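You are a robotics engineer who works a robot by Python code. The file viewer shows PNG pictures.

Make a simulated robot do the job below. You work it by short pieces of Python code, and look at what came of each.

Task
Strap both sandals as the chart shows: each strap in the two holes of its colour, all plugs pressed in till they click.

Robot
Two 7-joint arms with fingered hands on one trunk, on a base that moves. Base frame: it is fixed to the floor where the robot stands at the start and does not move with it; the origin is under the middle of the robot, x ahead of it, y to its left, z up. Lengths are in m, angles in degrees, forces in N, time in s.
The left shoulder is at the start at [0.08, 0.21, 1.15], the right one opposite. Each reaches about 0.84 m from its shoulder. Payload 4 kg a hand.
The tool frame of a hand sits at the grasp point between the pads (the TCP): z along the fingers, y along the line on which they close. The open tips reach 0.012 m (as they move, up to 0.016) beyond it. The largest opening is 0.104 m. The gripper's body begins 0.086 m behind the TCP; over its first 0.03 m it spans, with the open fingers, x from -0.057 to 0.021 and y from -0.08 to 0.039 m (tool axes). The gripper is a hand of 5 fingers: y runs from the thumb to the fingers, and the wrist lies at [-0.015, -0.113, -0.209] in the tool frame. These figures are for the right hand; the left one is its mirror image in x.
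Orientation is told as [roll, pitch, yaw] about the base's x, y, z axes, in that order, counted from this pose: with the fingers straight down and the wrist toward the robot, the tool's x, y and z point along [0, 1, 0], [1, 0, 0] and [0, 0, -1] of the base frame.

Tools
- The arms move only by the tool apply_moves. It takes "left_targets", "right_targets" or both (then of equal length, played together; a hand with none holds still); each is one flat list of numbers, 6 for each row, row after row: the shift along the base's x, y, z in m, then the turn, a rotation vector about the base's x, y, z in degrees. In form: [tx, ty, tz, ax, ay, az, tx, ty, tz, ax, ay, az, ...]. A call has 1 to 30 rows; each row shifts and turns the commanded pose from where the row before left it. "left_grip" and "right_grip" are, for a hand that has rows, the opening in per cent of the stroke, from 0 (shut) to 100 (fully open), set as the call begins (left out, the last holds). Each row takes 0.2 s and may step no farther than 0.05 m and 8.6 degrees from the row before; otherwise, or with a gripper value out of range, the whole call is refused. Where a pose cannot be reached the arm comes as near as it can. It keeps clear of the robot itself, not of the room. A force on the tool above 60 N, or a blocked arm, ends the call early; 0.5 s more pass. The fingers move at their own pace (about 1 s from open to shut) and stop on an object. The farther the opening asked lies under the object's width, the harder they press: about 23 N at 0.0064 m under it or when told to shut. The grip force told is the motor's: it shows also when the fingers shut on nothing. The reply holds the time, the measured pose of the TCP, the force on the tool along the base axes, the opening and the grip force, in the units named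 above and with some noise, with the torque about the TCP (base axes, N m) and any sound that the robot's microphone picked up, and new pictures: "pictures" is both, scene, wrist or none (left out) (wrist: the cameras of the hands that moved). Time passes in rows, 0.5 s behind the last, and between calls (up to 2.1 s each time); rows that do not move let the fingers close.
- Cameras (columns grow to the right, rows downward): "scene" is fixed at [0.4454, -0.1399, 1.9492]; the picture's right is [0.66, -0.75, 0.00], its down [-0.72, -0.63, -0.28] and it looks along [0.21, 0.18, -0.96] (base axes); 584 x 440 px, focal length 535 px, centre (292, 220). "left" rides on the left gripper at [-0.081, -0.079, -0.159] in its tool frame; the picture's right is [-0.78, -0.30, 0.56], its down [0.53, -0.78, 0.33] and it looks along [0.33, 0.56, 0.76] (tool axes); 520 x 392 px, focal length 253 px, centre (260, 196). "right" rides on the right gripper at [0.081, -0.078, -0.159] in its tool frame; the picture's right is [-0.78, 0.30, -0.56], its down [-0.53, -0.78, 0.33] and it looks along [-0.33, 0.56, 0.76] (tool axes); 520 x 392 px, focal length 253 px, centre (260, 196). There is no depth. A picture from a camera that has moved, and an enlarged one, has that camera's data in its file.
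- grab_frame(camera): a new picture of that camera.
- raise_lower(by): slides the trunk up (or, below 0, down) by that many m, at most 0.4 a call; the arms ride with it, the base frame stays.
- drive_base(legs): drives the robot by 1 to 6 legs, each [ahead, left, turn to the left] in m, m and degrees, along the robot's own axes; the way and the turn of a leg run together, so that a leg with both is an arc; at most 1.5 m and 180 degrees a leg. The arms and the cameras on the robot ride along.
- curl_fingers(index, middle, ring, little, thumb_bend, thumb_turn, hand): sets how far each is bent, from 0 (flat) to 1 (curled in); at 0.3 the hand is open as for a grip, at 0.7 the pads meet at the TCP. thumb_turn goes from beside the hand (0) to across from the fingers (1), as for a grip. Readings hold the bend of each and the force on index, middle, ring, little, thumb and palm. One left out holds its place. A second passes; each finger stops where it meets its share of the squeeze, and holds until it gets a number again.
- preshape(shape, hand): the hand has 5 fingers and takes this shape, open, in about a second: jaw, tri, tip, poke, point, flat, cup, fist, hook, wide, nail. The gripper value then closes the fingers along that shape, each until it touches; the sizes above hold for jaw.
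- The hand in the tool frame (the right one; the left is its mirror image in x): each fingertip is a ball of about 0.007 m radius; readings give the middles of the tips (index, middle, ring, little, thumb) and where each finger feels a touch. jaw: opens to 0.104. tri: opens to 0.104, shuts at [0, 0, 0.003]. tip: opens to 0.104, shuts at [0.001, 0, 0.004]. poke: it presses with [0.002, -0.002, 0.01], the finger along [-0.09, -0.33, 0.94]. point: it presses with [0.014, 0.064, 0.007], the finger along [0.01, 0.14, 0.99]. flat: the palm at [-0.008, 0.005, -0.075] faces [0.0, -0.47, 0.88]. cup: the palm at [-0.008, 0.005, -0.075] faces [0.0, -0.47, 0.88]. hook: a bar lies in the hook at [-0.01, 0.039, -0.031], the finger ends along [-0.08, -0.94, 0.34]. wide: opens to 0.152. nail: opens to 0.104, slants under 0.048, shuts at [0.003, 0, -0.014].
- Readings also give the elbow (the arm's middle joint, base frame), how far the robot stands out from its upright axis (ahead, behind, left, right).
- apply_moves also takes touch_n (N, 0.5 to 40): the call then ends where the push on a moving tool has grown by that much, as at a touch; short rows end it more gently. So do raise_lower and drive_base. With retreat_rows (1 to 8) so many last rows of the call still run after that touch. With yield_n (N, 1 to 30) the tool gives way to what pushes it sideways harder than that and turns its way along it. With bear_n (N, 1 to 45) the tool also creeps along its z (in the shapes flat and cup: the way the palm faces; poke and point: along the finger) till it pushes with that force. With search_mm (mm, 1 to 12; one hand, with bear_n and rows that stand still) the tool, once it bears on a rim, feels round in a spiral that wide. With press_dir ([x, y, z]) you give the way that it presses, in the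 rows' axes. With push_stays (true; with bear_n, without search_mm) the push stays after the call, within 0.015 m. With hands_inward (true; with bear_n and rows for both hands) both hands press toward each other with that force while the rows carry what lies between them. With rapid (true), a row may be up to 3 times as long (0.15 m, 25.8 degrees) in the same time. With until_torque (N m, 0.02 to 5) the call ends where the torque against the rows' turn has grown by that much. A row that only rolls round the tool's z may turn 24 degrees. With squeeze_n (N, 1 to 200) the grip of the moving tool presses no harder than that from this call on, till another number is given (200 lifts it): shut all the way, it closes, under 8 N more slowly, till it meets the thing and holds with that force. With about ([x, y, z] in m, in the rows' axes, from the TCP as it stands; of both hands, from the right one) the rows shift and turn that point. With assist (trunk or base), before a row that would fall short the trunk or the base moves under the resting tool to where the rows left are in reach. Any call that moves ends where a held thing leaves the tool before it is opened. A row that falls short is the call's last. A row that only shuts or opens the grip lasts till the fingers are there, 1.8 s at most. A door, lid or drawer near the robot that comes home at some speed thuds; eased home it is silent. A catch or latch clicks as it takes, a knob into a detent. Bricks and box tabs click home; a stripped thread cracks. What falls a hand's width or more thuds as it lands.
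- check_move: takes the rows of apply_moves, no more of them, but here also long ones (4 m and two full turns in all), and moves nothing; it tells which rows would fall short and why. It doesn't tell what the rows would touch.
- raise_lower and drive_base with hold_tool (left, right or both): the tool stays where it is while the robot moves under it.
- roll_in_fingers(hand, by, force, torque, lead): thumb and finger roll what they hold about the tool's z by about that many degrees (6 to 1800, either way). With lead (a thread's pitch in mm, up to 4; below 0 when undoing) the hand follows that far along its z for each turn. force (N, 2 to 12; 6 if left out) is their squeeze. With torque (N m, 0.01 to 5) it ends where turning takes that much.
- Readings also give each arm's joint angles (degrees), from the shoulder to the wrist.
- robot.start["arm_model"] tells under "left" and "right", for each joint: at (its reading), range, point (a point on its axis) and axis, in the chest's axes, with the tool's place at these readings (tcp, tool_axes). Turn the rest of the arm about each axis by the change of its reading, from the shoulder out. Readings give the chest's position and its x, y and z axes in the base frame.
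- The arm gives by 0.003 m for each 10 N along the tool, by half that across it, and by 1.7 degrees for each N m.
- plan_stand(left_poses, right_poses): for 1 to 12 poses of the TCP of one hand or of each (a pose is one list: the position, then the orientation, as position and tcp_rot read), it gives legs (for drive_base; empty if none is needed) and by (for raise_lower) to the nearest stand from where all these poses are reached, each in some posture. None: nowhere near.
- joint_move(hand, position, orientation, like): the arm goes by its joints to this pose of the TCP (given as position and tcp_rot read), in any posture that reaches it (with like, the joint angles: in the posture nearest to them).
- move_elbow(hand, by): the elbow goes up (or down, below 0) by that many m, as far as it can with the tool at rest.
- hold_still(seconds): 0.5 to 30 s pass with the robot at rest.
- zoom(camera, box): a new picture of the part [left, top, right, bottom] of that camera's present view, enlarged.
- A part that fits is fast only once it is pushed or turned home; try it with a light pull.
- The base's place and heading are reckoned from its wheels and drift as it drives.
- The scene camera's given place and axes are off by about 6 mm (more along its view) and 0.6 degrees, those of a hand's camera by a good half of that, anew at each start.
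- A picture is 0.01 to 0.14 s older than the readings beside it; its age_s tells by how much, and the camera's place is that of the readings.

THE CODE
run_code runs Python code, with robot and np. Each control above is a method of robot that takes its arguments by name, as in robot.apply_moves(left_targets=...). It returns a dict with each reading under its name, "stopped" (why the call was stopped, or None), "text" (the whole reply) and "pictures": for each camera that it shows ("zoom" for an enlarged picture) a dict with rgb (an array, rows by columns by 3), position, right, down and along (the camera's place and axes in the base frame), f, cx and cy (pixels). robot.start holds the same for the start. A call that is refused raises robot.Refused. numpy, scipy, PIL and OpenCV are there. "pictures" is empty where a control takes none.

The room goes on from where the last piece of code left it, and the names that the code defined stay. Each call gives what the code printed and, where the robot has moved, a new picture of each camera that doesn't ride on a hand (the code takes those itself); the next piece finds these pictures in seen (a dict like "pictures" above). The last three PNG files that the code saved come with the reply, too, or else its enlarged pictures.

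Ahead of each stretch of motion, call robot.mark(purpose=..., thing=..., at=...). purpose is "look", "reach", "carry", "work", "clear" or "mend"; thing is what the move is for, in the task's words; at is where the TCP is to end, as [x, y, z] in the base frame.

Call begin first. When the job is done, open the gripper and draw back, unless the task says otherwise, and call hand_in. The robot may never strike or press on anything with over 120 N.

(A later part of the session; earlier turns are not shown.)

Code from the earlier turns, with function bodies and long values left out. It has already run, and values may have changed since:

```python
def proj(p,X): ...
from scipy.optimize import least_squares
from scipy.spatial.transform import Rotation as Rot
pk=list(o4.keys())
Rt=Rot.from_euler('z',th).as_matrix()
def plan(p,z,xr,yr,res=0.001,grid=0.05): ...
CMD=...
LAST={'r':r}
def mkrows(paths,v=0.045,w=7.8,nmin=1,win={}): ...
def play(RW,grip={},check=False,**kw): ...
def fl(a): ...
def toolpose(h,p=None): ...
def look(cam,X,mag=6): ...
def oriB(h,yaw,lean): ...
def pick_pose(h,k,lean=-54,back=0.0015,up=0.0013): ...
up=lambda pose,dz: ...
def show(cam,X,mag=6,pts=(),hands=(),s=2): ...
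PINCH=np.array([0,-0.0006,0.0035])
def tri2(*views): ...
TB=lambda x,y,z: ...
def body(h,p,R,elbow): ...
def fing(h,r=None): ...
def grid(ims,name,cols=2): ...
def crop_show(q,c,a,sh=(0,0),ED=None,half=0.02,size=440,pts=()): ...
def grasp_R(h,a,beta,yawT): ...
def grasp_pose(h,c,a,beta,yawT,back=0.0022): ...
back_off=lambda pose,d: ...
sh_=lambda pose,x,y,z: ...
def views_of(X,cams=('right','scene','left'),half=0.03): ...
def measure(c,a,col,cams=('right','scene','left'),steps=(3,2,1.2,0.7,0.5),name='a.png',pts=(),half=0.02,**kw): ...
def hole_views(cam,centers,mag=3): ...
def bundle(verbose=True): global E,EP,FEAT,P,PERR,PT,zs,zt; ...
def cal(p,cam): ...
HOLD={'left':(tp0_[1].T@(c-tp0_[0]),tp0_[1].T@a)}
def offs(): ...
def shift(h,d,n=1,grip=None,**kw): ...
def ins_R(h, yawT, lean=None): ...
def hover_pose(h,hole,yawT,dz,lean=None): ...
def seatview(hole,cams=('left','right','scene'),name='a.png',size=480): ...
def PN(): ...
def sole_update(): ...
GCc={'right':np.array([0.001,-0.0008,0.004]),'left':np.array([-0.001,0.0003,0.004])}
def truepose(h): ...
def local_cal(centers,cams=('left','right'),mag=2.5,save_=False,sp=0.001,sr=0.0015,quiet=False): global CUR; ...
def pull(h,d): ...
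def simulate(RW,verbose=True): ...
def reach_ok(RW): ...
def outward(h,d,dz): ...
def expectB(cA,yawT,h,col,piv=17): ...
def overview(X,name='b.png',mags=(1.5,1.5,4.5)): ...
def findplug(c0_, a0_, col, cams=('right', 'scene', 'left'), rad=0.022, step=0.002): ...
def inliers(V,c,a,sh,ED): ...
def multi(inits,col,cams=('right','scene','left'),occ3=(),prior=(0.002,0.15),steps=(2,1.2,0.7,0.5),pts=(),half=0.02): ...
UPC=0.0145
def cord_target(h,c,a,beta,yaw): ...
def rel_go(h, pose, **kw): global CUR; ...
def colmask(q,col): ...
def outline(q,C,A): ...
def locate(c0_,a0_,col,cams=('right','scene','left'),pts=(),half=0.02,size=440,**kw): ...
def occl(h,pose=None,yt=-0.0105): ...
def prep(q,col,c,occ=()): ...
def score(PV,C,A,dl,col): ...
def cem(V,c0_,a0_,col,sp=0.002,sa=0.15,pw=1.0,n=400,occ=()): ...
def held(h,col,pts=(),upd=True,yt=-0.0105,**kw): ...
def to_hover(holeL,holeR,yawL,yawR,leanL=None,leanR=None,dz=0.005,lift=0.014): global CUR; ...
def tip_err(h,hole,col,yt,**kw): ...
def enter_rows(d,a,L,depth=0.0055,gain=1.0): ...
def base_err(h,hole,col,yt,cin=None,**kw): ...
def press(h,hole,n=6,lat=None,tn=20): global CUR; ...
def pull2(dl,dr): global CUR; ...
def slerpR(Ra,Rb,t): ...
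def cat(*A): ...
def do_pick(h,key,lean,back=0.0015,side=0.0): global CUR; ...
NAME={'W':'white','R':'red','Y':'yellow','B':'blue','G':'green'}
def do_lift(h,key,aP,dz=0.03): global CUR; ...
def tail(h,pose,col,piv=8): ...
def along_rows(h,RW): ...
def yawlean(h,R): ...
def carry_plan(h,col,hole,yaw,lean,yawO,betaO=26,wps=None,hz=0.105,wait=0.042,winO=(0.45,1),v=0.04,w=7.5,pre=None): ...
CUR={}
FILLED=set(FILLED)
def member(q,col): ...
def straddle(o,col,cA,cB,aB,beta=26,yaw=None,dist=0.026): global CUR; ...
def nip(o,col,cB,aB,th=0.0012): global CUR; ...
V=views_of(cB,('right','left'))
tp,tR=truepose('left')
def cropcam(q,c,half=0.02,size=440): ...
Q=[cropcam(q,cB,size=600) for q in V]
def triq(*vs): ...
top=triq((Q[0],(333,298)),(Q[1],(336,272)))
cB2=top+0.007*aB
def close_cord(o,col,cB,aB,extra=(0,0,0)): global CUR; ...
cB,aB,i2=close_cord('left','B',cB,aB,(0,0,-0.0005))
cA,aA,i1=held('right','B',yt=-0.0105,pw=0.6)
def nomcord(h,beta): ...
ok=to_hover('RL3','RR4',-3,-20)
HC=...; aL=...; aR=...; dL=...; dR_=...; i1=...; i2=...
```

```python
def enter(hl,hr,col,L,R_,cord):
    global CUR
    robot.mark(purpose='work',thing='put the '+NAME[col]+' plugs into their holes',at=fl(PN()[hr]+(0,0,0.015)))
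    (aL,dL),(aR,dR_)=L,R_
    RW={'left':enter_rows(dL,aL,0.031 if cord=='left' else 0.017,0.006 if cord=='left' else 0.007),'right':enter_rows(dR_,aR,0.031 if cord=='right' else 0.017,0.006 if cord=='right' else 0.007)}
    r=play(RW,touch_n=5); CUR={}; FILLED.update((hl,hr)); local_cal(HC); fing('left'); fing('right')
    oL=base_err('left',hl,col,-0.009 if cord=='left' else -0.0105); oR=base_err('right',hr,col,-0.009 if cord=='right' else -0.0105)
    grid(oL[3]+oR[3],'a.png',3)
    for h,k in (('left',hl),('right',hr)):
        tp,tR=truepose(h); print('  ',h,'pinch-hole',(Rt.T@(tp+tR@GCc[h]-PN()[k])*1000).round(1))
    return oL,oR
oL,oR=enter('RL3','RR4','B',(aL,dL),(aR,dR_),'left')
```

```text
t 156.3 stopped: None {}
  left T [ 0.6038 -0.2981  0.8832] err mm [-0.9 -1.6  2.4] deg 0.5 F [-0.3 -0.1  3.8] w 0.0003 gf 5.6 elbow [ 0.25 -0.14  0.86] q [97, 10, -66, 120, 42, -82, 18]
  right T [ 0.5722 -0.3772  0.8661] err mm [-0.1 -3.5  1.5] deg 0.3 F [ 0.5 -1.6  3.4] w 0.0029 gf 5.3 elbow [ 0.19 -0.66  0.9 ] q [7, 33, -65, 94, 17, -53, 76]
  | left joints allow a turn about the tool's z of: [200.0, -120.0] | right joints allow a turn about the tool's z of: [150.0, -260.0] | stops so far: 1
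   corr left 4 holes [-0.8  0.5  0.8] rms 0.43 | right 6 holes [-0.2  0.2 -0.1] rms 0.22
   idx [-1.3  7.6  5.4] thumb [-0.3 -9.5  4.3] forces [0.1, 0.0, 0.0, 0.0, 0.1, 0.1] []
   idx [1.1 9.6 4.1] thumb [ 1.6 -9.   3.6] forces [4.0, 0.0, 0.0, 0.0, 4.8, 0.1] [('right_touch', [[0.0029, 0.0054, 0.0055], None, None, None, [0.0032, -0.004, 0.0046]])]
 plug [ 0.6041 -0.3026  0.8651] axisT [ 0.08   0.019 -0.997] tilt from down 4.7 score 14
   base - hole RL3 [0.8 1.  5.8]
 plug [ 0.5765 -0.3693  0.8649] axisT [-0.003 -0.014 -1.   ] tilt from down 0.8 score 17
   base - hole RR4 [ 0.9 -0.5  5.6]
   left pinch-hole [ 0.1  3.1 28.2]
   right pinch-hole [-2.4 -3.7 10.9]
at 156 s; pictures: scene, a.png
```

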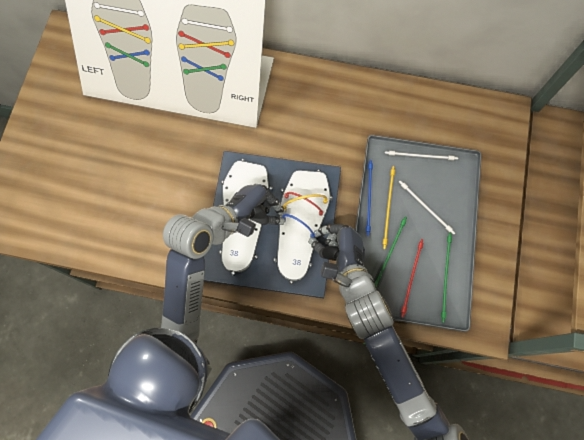

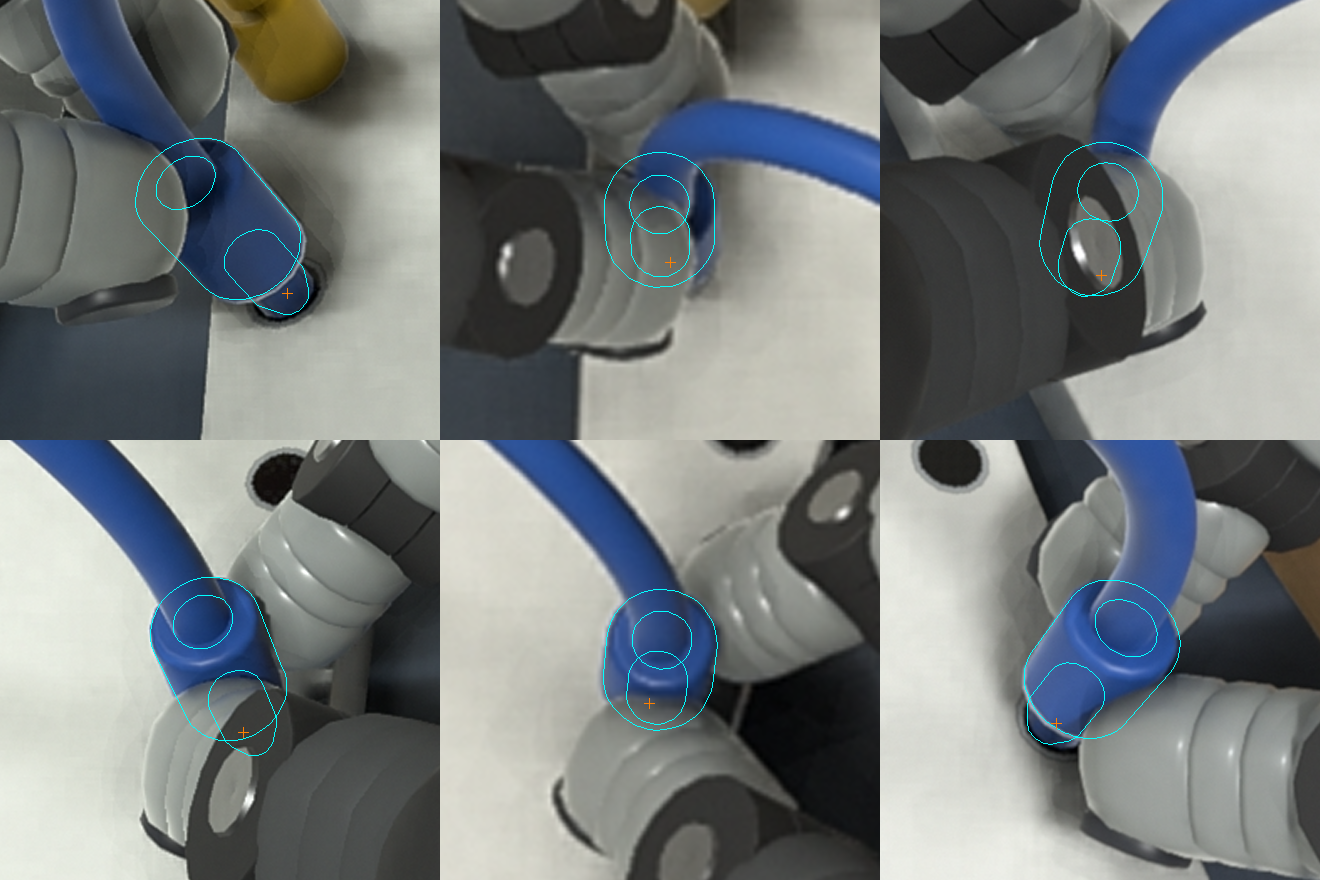

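```python
r=press('left','RL3',lat=TB(0,0.0015,0),n=6)
local_cal(HC); seatview('RL3')
```

```text
pinch - hole [ 0.1  3.1 28.2]
t 158.4 stopped: None {'heard': 'snap'}
  left T [ 0.6037 -0.2988  0.8729] err mm [-0.9 -0.7  5.1] deg 0.8 F [ 0.5  0.9 14. ] w 0.0003 gf 5.4 elbow [ 0.25 -0.17  0.85] q [88, 5, -54, 119, 40, -82, 14]
  | left joints allow a turn about the tool's z of: [200.0, -130.0] | heard: snap | stops so far: 1
   idx [-1.8  5.8  5.7] thumb [-1.3 -9.7  4. ] forces [0.0, 0.0, 0.0, 0.0, 0.0, 0.0] []
   pinch - hole [-0.9  1.1 19.1]
   corr left 3 holes [-0.8 -0.6  0.5] rms 0.36 | right 5 holes [-0.4  0.8  1.3] rms 0.52
at 158 s; pictures: scene, a.png
```

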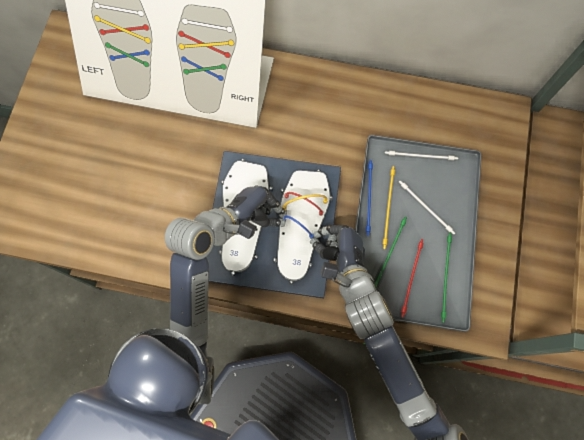

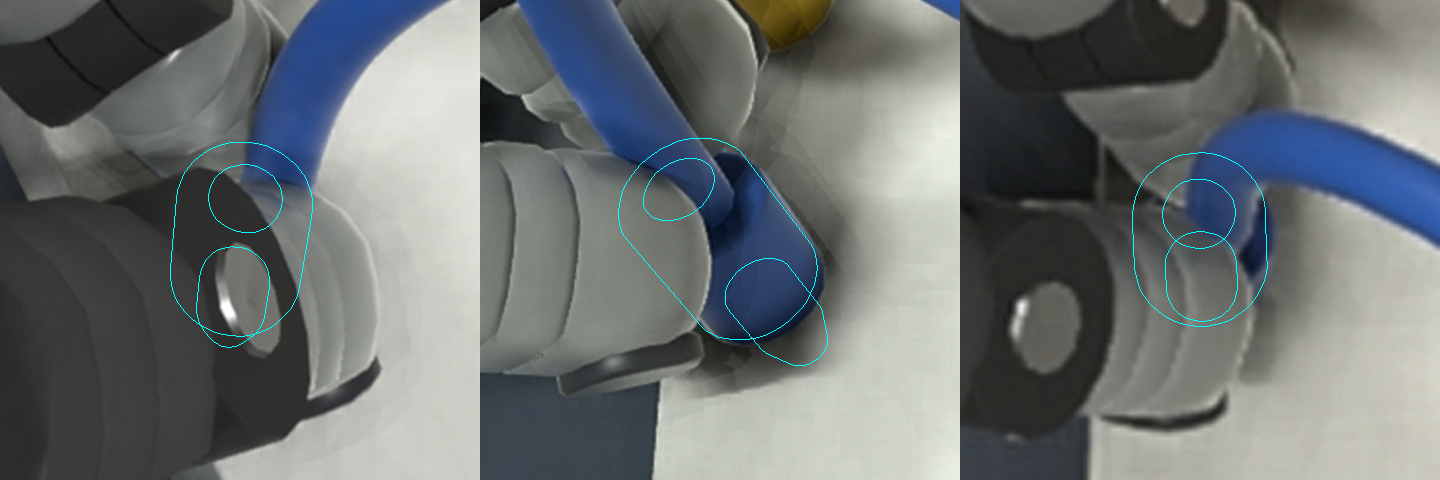

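```python
def inward(h):
    v=CMD[h][1][:,0]*(1 if h=='right' else -1); v=v.copy(); v[2]=0; return v/np.linalg.norm(v)
def wedge(h,hole,col,d=0.0035,lat=0.0):
    global CUR
    tp,tR=truepose(h); robot.mark(purpose='work',thing='push the '+NAME[col]+' plug into its hole',at=fl(tp-(0,0,d*0.5)))
    i=inward(h)*lat
    play({h:np.array([np.r_[i[:2]/2,-d*0.55,0,0,0],np.r_[i[:2]/2,-d*0.45,0,0,0]])}); CUR={}; fing(h); local_cal(HC,quiet=True)
    o=base_err(h,hole,col,-0.0105); grid(o[3],'b.png',3); return o
def slide(h,hole,col,dR=None):
    global CUR
    tp,tR=truepose(h); Hh=PN()[hole]; un=0.0005*max(LAST['r'][h+'_contact_force'][2],0)
    d=Hh+inward(h)*0.003+(0,0,0.0258)-(tp+tR@GCc[h])+(0,0,un)
    robot.mark(purpose='reach',thing=NAME[col]+' strap just above its plug',at=fl(tp+d))
    rv=np.zeros(3) if dR is None else np.degrees(Rot.from_matrix(dR).as_rotvec())
    rows=np.array([[0,0,0.003,0,0,0],np.r_[d[:2]*0.4,(d[2]-0.003)*0.45,rv*0.4],np.r_[d[:2]*0.6,(d[2]-0.003)*0.55,rv*0.6]])
    play({h:rows},{h:14}); CUR={}; fing(h); local_cal(HC,quiet=True)
    c,a,d,ims=base_err(h,hole,col,-0.015); grid(ims,'a.png',3)
    tp,tR=truepose(h); print('   pinch-hole',(Rt.T@(tp+tR@GCc[h]-Hh)*1000).round(1),'cord-hole',(Rt.T@(c-UPC*a-Hh)*1000).round(1)); return c,a
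o=wedge('right','RR4','B',0.0035,0.0012)
if o[2][2]<0.0056: c,a=slide('right','RR4','B')
```

```text
t 159.1 stopped: None {}
  right T [ 0.5719 -0.3783  0.8642] err mm [-0.8 -5.8  3.1] deg 0.4 F [-3.2 -5.7  7.8] w 0.002 gf 5.1 elbow [ 0.19 -0.66  0.9 ] q [7, 33, -65, 94, 17, -52, 75]
  | right joints allow a turn about the tool's z of: [150.0, -270.0] | stops so far: 1
   idx [0.6 5.4 3.5] thumb [ 0.5 -7.6  3. ] forces [3.6, 0.1, 0.1, 0.1, 9.2, 0.0] [('right_touch', [[0.0025, 0.0027, 0.0058], None, None, None, [-0.0011, -0.0061, 0.0087]])]
 plug [ 0.5763 -0.367   0.8639] axisT [-0.016 -0.177 -0.984] tilt from down 10.2 score 10
   base - hole RR4 [0.6 0.7 4.7]
t 160.8 stopped: None {}
  right T [ 0.5783 -0.3692  0.8799] err mm [ 1.9 -3.9 -1.7] deg 0.2 F [-0.3  0.6 -0.2] w 0.0137 gf 0.0 elbow [ 0.21 -0.66  0.9 ] q [4, 36, -63, 94, 17, -55, 77]
  | right joints allow a turn about the tool's z of: [140.0, -260.0] | stops so far: 1
   idx [ 0.5 14.5  4.1] thumb [  0.2 -15.2   2.9] forces [0.1, 0.1, 0.0, 0.0, 0.1, 0.0] []
 plug [ 0.5762 -0.367   0.8649] axisT [-0.062 -0.098 -0.993] tilt from down 6.6 score 8
   base - hole RR4 [0.2 1.3 5.6]
   pinch-hole [ 3.   4.8 26.3] cord-hole [ 1.5  3.4 27. ]
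at 166 s; pictures: scene, b.png, a.png
```

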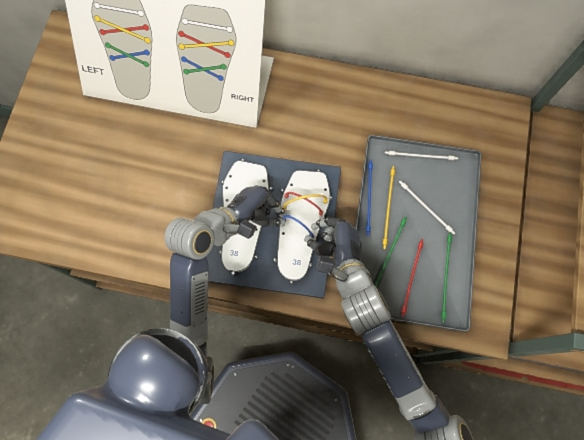

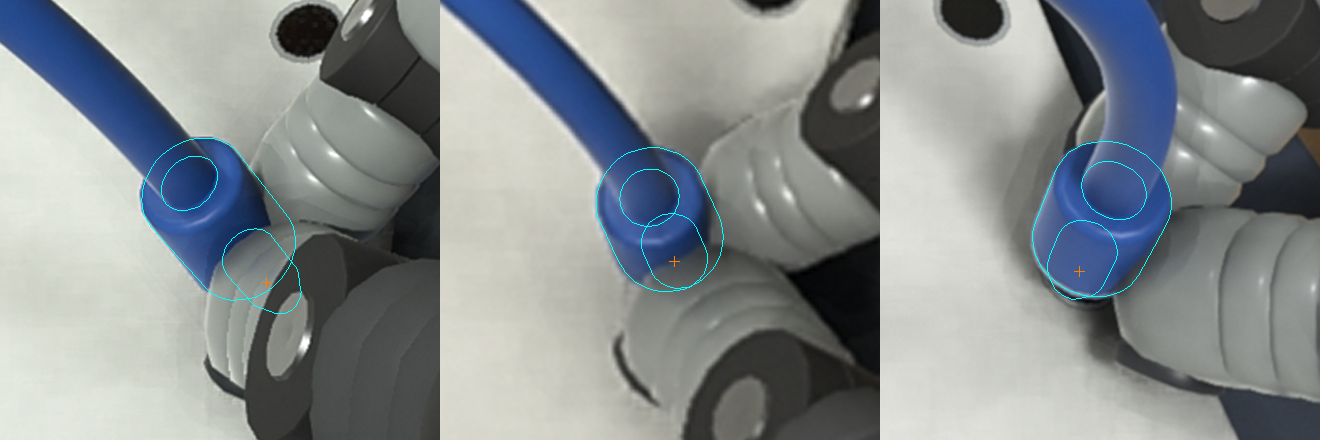

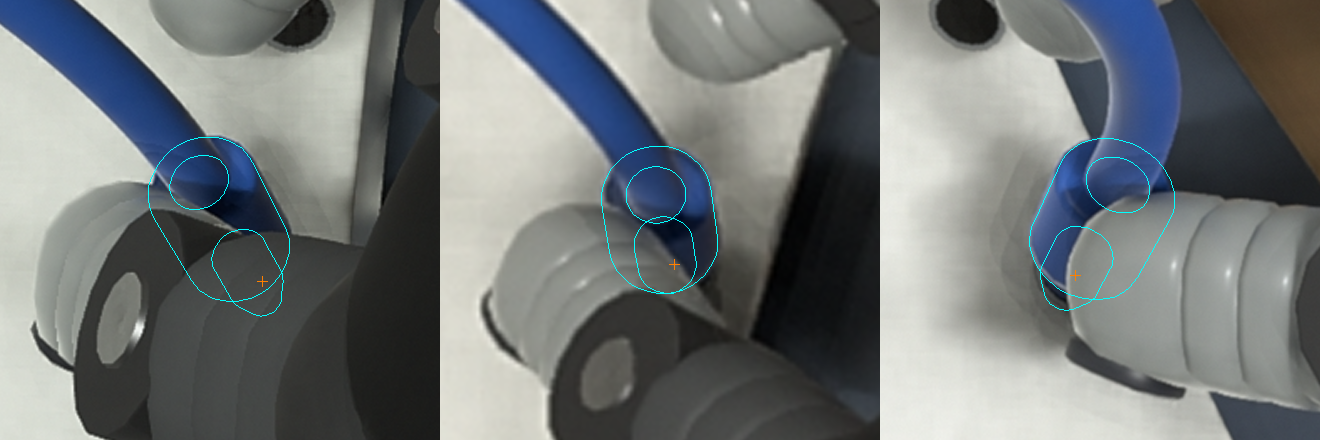

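```python
def nip_in_hole(h,hole,col,c,a):
    global CUR
    tp,tR=truepose(h); e=c-UPC*a-(tp+tR@GCc[h]); e[2]=np.clip(e[2],-0.001,0.001)
    play({h:np.array([np.r_[e,0,0,0],np.zeros(6),np.zeros(6)])},{h:0},squeeze_n=6); CUR={}; fing(h); local_cal(HC,quiet=True)
    c,a,d,ims=base_err(h,hole,col,-0.009); grid(ims,'b.png',3)
    tp,tR=truepose(h); Hh=PN()[hole]; print('   pinch-hole',(Rt.T@(tp+tR@GCc[h]-Hh)*1000).round(1),'cord-hole',(Rt.T@(c-UPC*a-Hh)*1000).round(1)); return c,a
c,a=nip_in_hole('right','RR4','B',c,a)
```

```text
t 167.5 stopped: None {}
  right T [ 0.5768 -0.3689  0.8818] err mm [ 1.9 -2.2 -0.5] deg 0.2 F [-1.5  0.6  1.6] w 0.0 gf 5.8 elbow [ 0.21 -0.67  0.9 ] q [4, 36, -63, 94, 17, -55, 77]
  | right joints allow a turn about the tool's z of: [140.0, -250.0] | stops so far: 1
   idx [1.9 8.  5.1] thumb [ 1.6 -9.   3.9] forces [0.1, 0.1, 0.1, 0.0, 0.0, 0.0] []
 plug [ 0.5773 -0.3661  0.8651] axisT [ 0.013 -0.208 -0.978] tilt from down 12.0 score -7
   base - hole RR4 [1.8 1.4 6. ]
   pinch-hole [ 1.3  4.6 27.8] cord-hole [ 1.5  5.8 27. ]
at 168 s; pictures: scene, b.png
```

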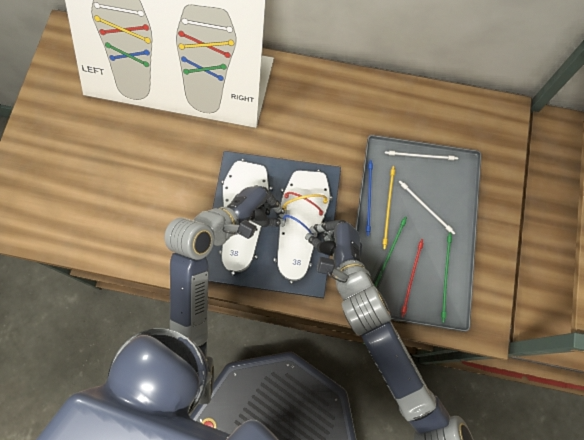

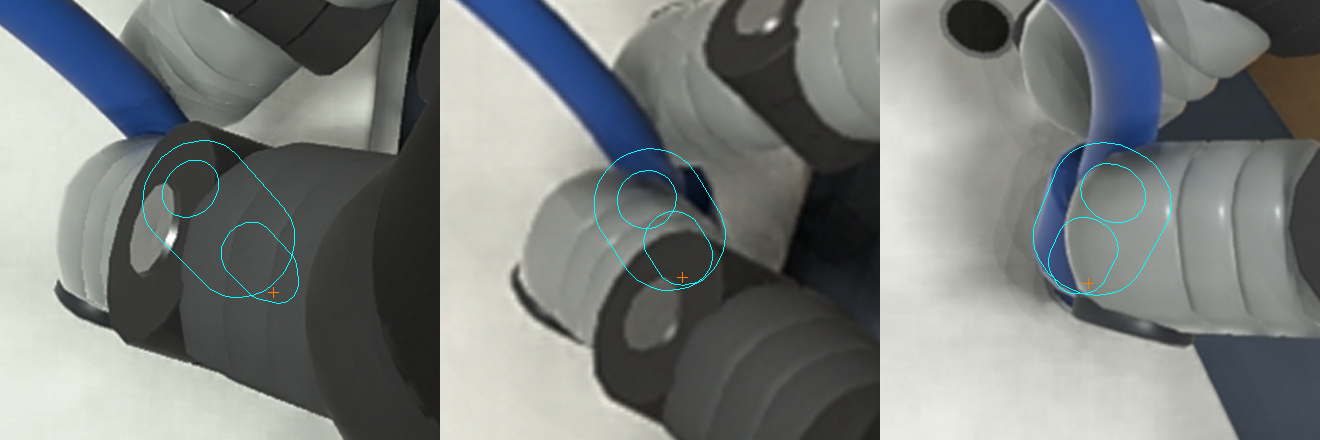

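```python
def press(h,hole,n=6,out=0.0013,tn=20):
    global CUR
    tp,tR=truepose(h); Hh=PN()[hole]; d=tp+tR@GCc[h]-Hh; print('   pinch - hole',(Rt.T@d*1000).round(1))
    d=d+inward(h)*out
    robot.mark(purpose='work',thing='press the plug home in its hole',at=fl(tp-(d[0],d[1],d[2]-0.019)))
    tot=d[2]-0.0145-0.0005*max(LAST['r'][h+'_contact_force'][2],0); n=int(np.ceil((tot-0.0005)/0.0021)); st=(tot-0.0005)/n
    rows=np.array([[-d[0]*0.75,-d[1]*0.75,-0.0005,0,0,0],[-d[0]*0.25,-d[1]*0.25,-st,0,0,0]]+[[0,0,-st,0,0,0]]*(n-1)+[[0]*6],float)
    r=play({h:rows},touch_n=tn); CUR={}; fing(h); local_cal(HC,quiet=True)
    tp,tR=truepose(h); print('   pressed %.1f mm; pinch - hole'%(tot*1000),(Rt.T@(tp+tR@GCc[h]-Hh)*1000).round(1)); seatview(hole); return r
r=press('right','RR4')
```

```text
pinch - hole [ 1.3  4.6 27.8]
t 169.5 stopped: None {}
  right T [ 0.5743 -0.3758  0.8766] err mm [ 1.1 -3.4  6.8] deg 0.8 F [-0.2 -0.1 12.1] w 0.0 gf 5.1 elbow [ 0.2  -0.67  0.9 ] q [7, 34, -64, 95, 18, -53, 76]
  | right joints allow a turn about the tool's z of: [150.0, -260.0] | stops so far: 1
   idx [2.2 5.5 5. ] thumb [ 2.5 -8.4  3.9] forces [0.4, 0.0, 0.1, 0.0, 0.3, 0.1] [('right_touch', [[-0.0015, 0.0049, 0.0095], None, None, None, [-0.0017, -0.0056, 0.009]])]
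   pressed 12.5 mm; pinch - hole [-0.6 -2.3 22.5]
at 170 s; pictures: scene, a.png
```

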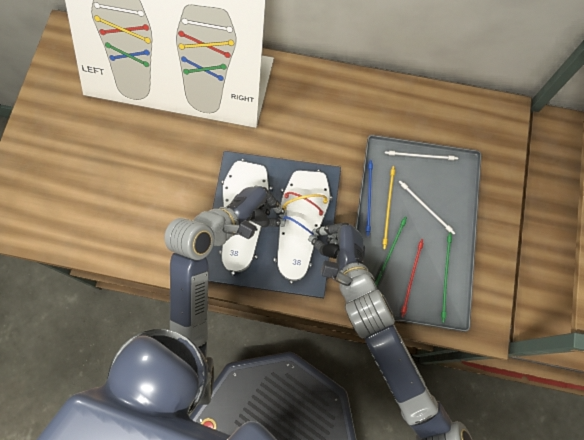

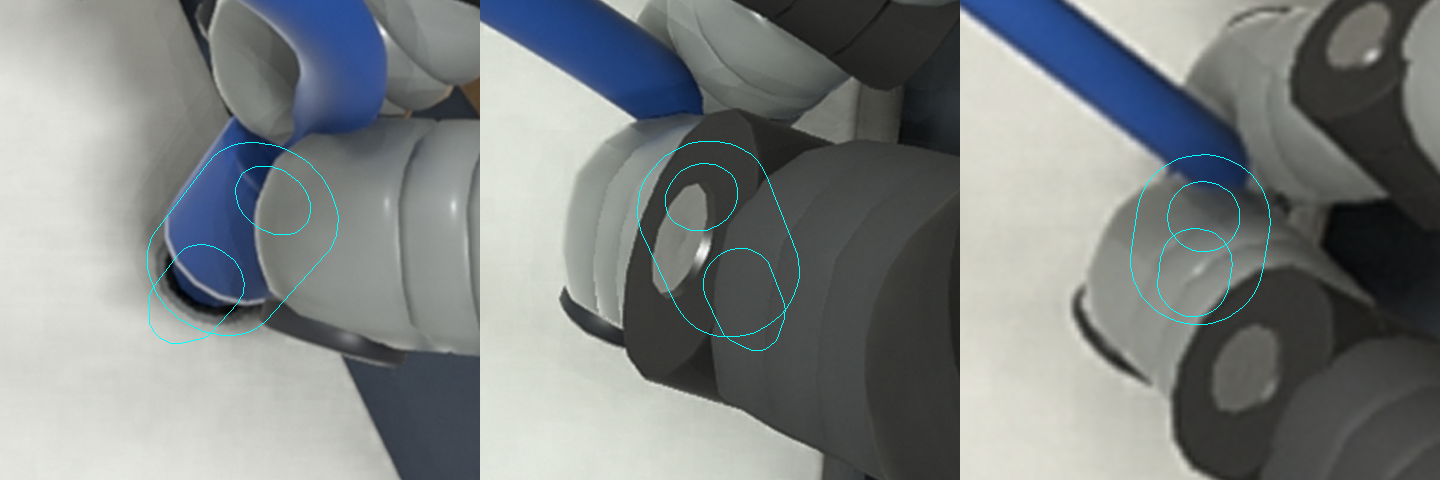

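```python
def more(h,hole,d=0.004,lat=(0,0,0),tn=9):
    global CUR
    lat=TB(*lat)
    r=play({h:np.array([np.r_[lat[:2]*0.6,-d/2,0,0,0],np.r_[lat[:2]*0.4,-d/2,0,0,0],np.zeros(6)])},touch_n=tn); CUR={}; fing(h); local_cal(HC,quiet=True)
    tp,tR=truepose(h); print('   pinch - hole',(Rt.T@(tp+tR@GCc[h]-PN()[hole])*1000).round(1)); seatview(hole); return r
r=more('right','RR4',0.004,(0.0003,0.0008,0))
```

```text
t 170.6 stopped: None {'heard': 'snap'}
  right T [ 0.5744 -0.3749  0.8723] err mm [ 0.9 -3.3  6.5] deg 0.7 F [-1.1  0.7 12.6] w 0.0 gf 6.0 elbow [ 0.2  -0.66  0.9 ] q [7, 34, -64, 94, 17, -53, 76]
  | right joints allow a turn about the tool's z of: [150.0, -260.0] | heard: snap | stops so far: 1
   idx [1.8 4.6 3.7] thumb [ 0.8 -9.   4.1] forces [0.4, 0.0, 0.1, 0.0, 0.2, 0.0] [('right_touch', [[-0.0032, 0.0036, 0.0094], None, None, None, None])]
   pinch - hole [-0.8 -1.5 18.6]
at 171 s; pictures: scene, a.png
```

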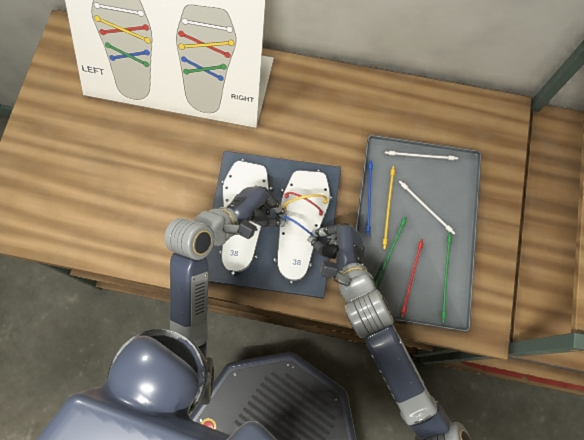

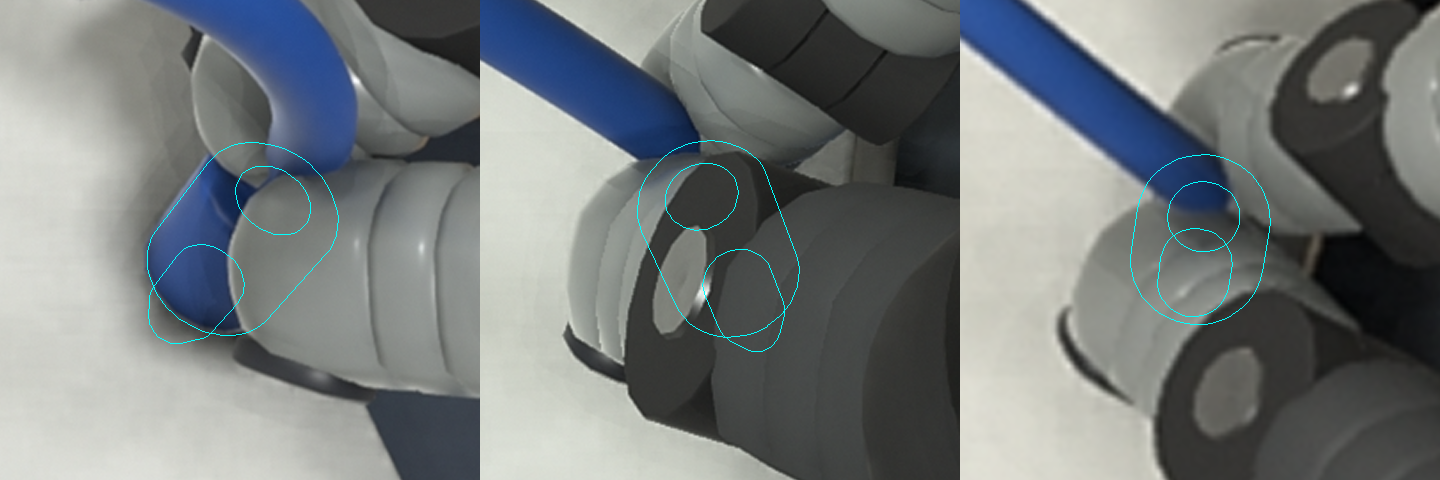

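```python
def pullcheck(hl,hr,dl,dr):
    r=pull2(dl,dr); local_cal(HC,quiet=True)
    for h,k in (('left',hl),('right',hr)):
        tp,tR=truepose(h); print('  ',h,'pinch-hole',(Rt.T@(tp+tR@GCc[h]-PN()[k])*1000).round(1))
    grid(seatview(hl,name=None,size=440)+seatview(hr,name=None,size=440),'a.png',3); return r
r=pullcheck('RL3','RR4',0.0105,0.0125)
q=look('scene',TB(0.63,-0.59,0.83),2.0); plan(q,0.8295,(0.41,0.86),(-0.76,-0.44),0.0005).save('b.png')
```

```text
t 171.9 stopped: None {}
  left T [ 0.6042 -0.2992  0.8791] err mm [-0.4 -1.   0.8] deg 0.3 F [-0.8  0.6 -0.5] w 0.0003 gf 5.8 elbow [ 0.26 -0.16  0.85] q [87, 6, -55, 120, 40, -83, 16]
  right T [ 0.5745 -0.3744  0.8771] err mm [ 1.  -2.7 -1.2] deg 0.1 F [-0.7  0.6 -0.4] w 0.0 gf 5.7 elbow [ 0.2  -0.67  0.9 ] q [6, 35, -64, 95, 18, -55, 77]
  | left joints allow a turn about the tool's z of: [200.0, -120.0] | right joints allow a turn about the tool's z of: [140.0, -40.0] | stops so far: 1
   mean F [-0.34, 1.02, -0.77] [-0.5, -0.44, -1.08]
   left pinch-hole [ 0.9  1.9 23.3]
   right pinch-hole [-0.2 -1.  22.6]
at 172 s; pictures: scene, a.png, b.png
```

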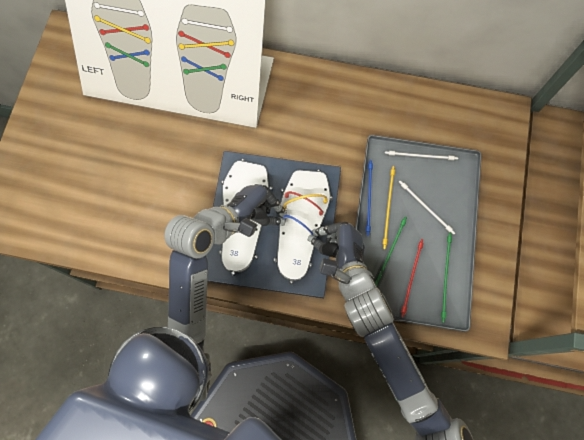

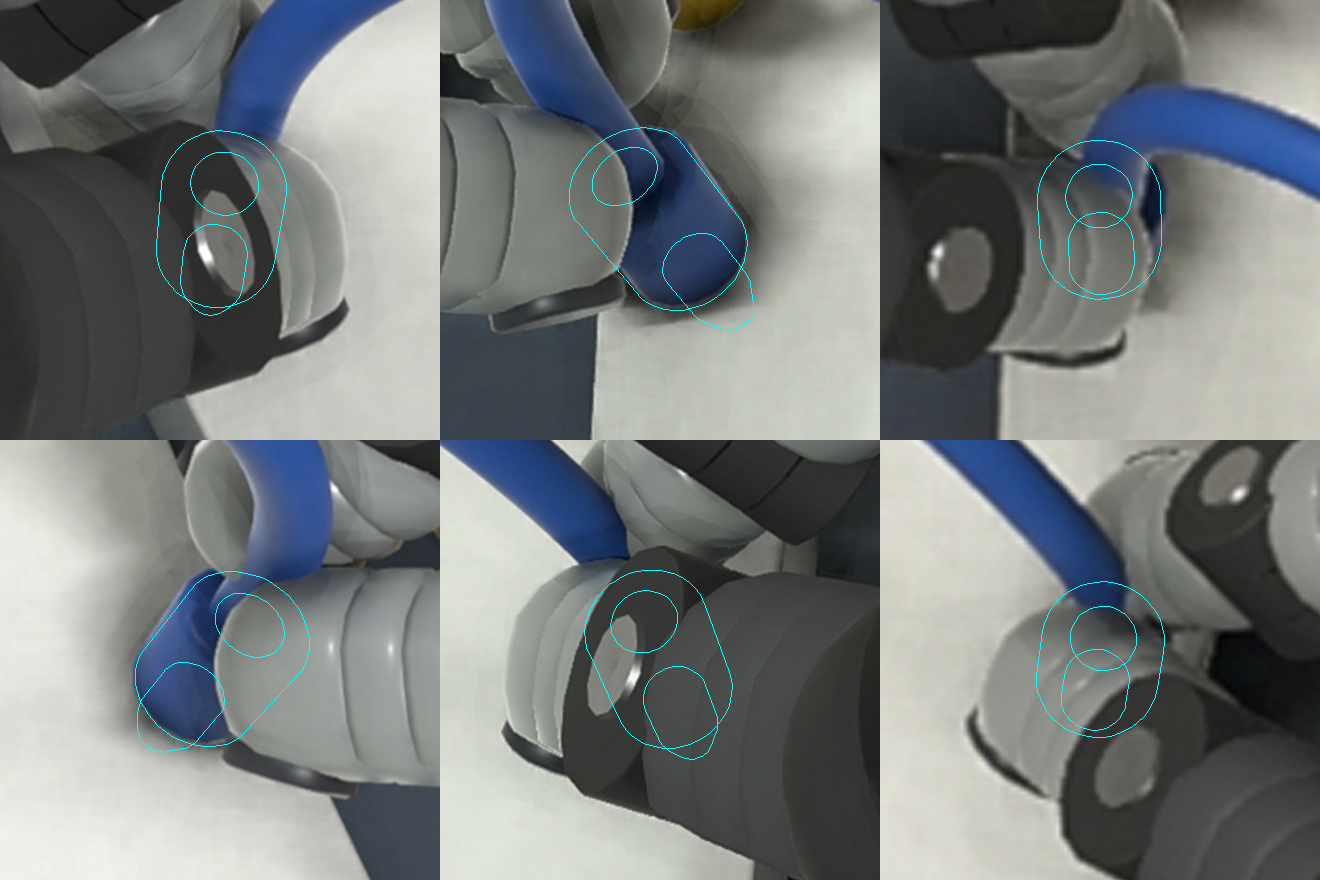

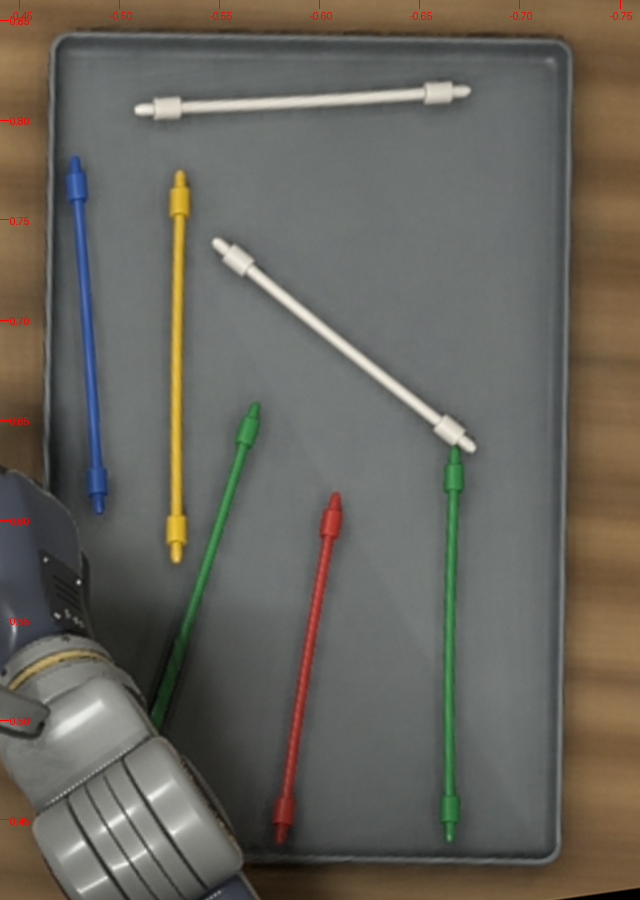

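```python
for h in CMD: CMD[h]=list(truepose(h))
pp,aP=pick_pose('right','G1a',-50); hov=up(pp,0.02); print(yawlean('right',hov[1]))
r1=outward('right',0.015,0.045); l1=outward('left',0.015,0.045)
mid=((r1[0]*0.5+hov[0]*0.5)*[1,1,0]+(0,0,0.95),slerpR(r1[1],hov[1],0.5))
near=(hov[0]+TB(-0.003,0.008,0.03),slerpR(r1[1],hov[1],0.93))
lw=(TB(0.575,-0.195,0.965),oriB('left',0,30))
RW=mkrows({'right':[r1,mid,near,hov],'left':[l1,lw]},win={'left':(0,0.45)})
print(len(RW['right']),simulate(RW),reach_ok(RW))
def lowpts(h,RW):
    z=[min((Rt.T@X)[2]-r_ for X,r_ in body(h,p,R,p+(0,0,1))[1:9]) for p,R in along_rows(h,RW)]; print('   lowest body point',np.round(z,3))
lowpts('right',RW)
N=PN(); q2,i2=show('scene',N['G1a'],6,[N[k] for k in pk],s=1.2); i2.save('a.png')
```

```text
(np.float64(72.27264029972322), np.float64(-49.99999999999999), np.float64(6.3611093629270335e-15))
  sim left 18 rows q [93, 30, -44, 127, 57, -101, 26] err 0.0000 margin 14 elbow [ 0.3  -0.06  0.89] gaps: table 0.049 post 0.512 shelf 0.496
  sim right 18 rows q [26, 72, -103, 82, 54, -18, -41] err 0.0000 margin 44 elbow [ 0.23 -0.8   1.07] gaps: table 0.109 post 0.039 shelf 0.058
  arm-arm gap min 0.049 at row 0, end 0.271
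18 0.048745401085026965 True
   lowest body point [0.868 0.897 0.908 0.917 0.926 0.934 0.942 0.95  0.957 0.956 0.946 0.935
 0.924 0.914 0.903 0.891 0.871 0.861]
at 172 s; pictures: scene, a.png
```

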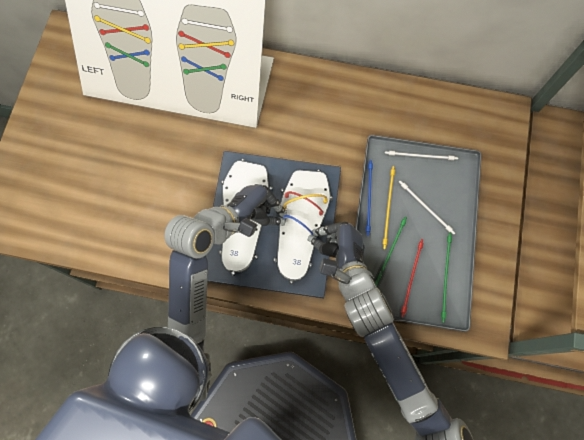

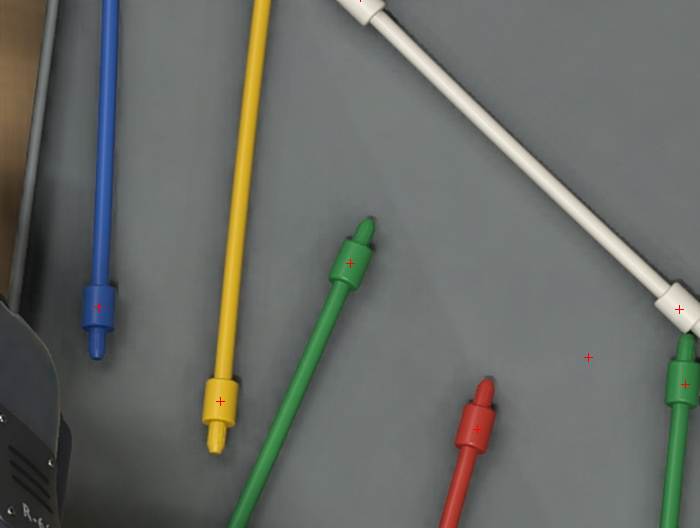

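```python
robot.mark(purpose='clear',thing='blue strap on the right sandal',at=fl(r1[0]))
r=play({'left':np.array([[0,0,-0.001,0,0,0]]),'right':np.array([[0,0,-0.001,0,0,0]])},{'left':16,'right':11})
RW=mkrows({'right':[r1,mid,near,hov],'left':[l1,lw]},win={'left':(0,0.45)})
robot.mark(purpose='reach',thing='green strap',at=fl(hov[0]))
r=play(RW); CUR={}
print(offs()); fing('right')
def pickview(h,key,name='a.png'):
    N=PN(); q1,i1=show(h,N[key],4.5,[N[key]],hands=[h],s=1.2); q2,i2=show('scene',N[key],6,[N[k] for k in pk],hands=[h],s=1.2); grid([i1,i2],name,2)
pickview('right','G1a')
overview((PN()['RL2']+PN()['RR2'])/2,mags=(2,1,5))
```

```text
t 173.3 stopped: None {}
  left T [ 0.6038 -0.2997  0.8789] err mm [-0.9 -1.4  1.7] deg 0.3 F [0.1 0.5 0.3] w 0.017 gf 0.0 elbow [ 0.25 -0.16  0.85] q [87, 6, -55, 120, 40, -83, 15]
  right T [ 0.5746 -0.3744  0.8766] err mm [-0.3 -0.9  0.6] deg 0.3 F [0.3 0.1 0.1] w 0.0126 gf 0.1 elbow [ 0.2  -0.67  0.9 ] q [6, 35, -64, 95, 18, -55, 77]
  | left joints allow a turn about the tool's z of: [200.0, -120.0] | right joints allow a turn about the tool's z of: [140.0, -40.0] | stops so far: 1
t 177.4 stopped: None {}
  right T [ 0.6414 -0.5631  0.8535] err mm [ 0.7 -1.7  0.7] deg 0.4 F [0.9 0.7 0.7] w 0.0126 gf 0.1 elbow [ 0.23 -0.81  1.07] q [26, 73, -103, 83, 54, -18, -41]
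  left T [ 0.5741 -0.1971  0.9674] err mm [-0.9 -2.1  2.4] deg 0.3 F [-0.2 -0.2  0.6] w 0.0175 gf 0.1 elbow [ 0.3  -0.06  0.88] q [92, 29, -42, 128, 57, -103, 26]
  | left joints allow a turn about the tool's z of: [210.0, -130.0] | right joints allow a turn about the tool's z of: [60.0, -10.0] | stops so far: 1
{'left': [-0.1, -0.6, 1.5], 'right': [1.7, -1.7, 0.9]}
   idx [ 0.5 13.6  3.8] thumb [  0.5 -13.9   3.3] forces [0.0, 0.0, 0.0, 0.0, 0.0, 0.2] []
at 177 s; pictures: scene, a.png, b.png
```

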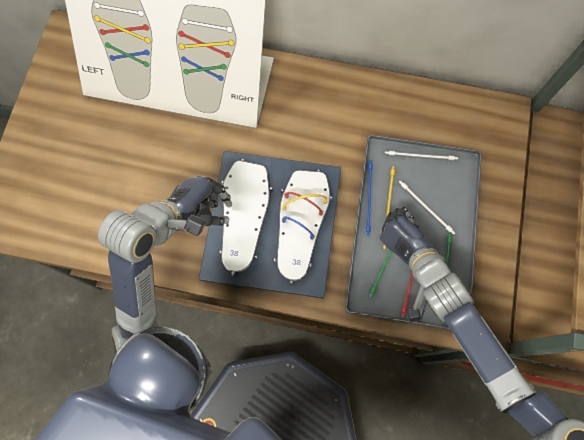

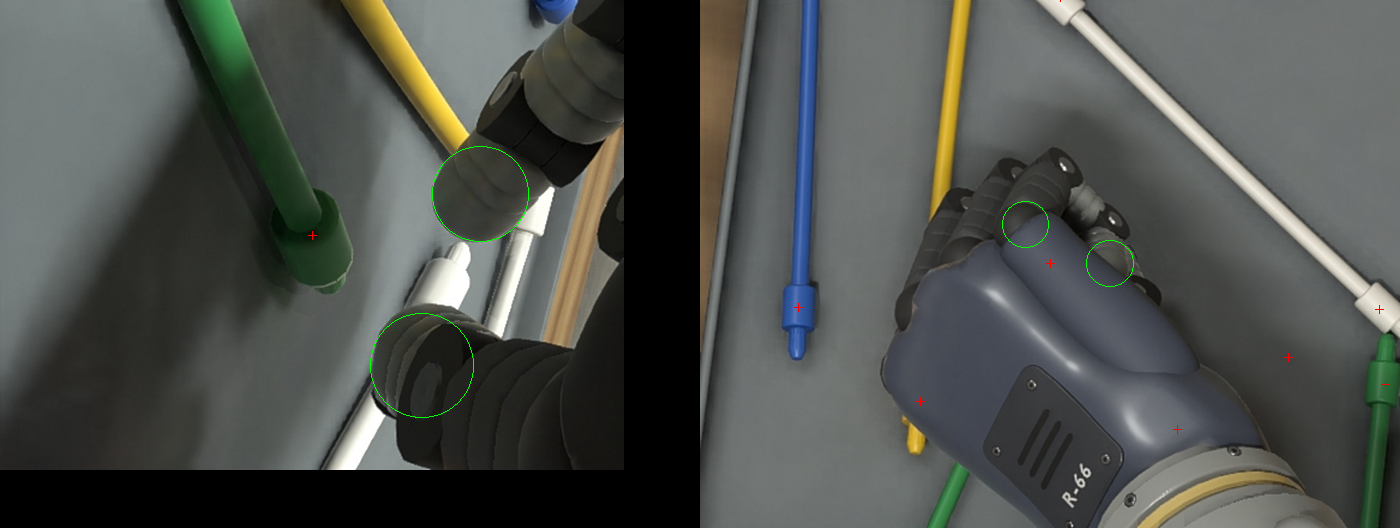

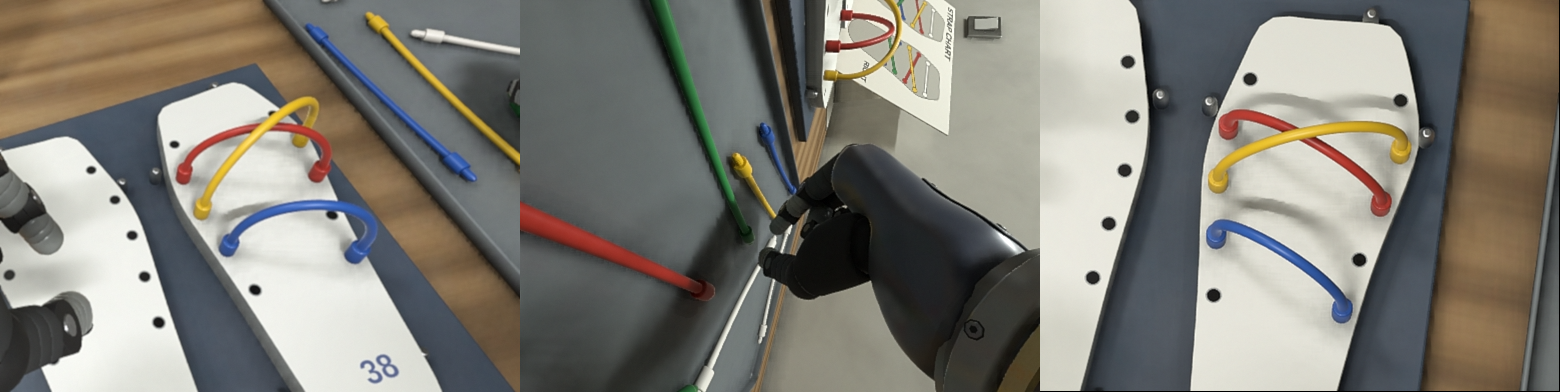

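```python
def do_pick(h,key,lean,back=0.0015,side=0.0,gain=0.65):
    global CUR
    pp,aP=pick_pose(h,key,lean,back); pp=(pp[0]+side*pp[1][:,1],pp[1])
    CMD[h]=list(toolpose(h)); d=pp[0]-CMD[h][0]; rv=np.degrees(Rot.from_matrix(pp[1]@CMD[h][1].T).as_rotvec()); d[:2]*=gain
    robot.mark(purpose='reach',thing=NAME[key[0]]+' strap',at=fl(pp[0]))
    dz=d[2]+0.003
    rows=np.array([np.r_[d[:2]*0.6,dz*0.35,rv*0.6],np.r_[d[:2]*0.4,dz*0.35,rv*0.4],[0,0,dz*0.3,0,0,0]]+[[0,0,-0.0015,0,0,0]]*2+[[0,0,-0.001,0,0,0]]*2)
    r=play({h:rows},touch_n=2.2); CUR={}
    tp,tR=toolpose(h); e=tp+tR@PINCH-PN()[key]; print('   pinch - plug',(Rt.T@e*1000).round(1),'along %.1f side %.1f'%(e@aP*1000,e@tR[:,1]*1000)); return aP,e
aP,e=do_pick('right','G1a',-50)
pickview('right','G1a')
```

```text
t 179.2 stopped: stopped in row 6 (right hand): the force on the tool changed by as much as was asked; the commanded pose now lies on the row's line, as far along as the tool got {}
  right T [ 0.6395 -0.5622  0.8356] err mm [-1.8 -0.2  4.8] deg 0.2 F [-0.7 -0.6  0.5] w 0.0127 gf 0.0 elbow [ 0.23 -0.8   1.05] q [26, 69, -103, 81, 51, -17, -41]
  | right joints allow a turn about the tool's z of: [50.0, -10.0] | stops so far: 1 | stopped in row 6 (right hand): the force on the tool changed by as much as was asked; the commanded pose now lies on the row's line, as far along as the tool got
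   pinch - plug [-1.1 -0.3  2.5] along -0.9 side -0.6
at 179 s; pictures: scene, a.png
```

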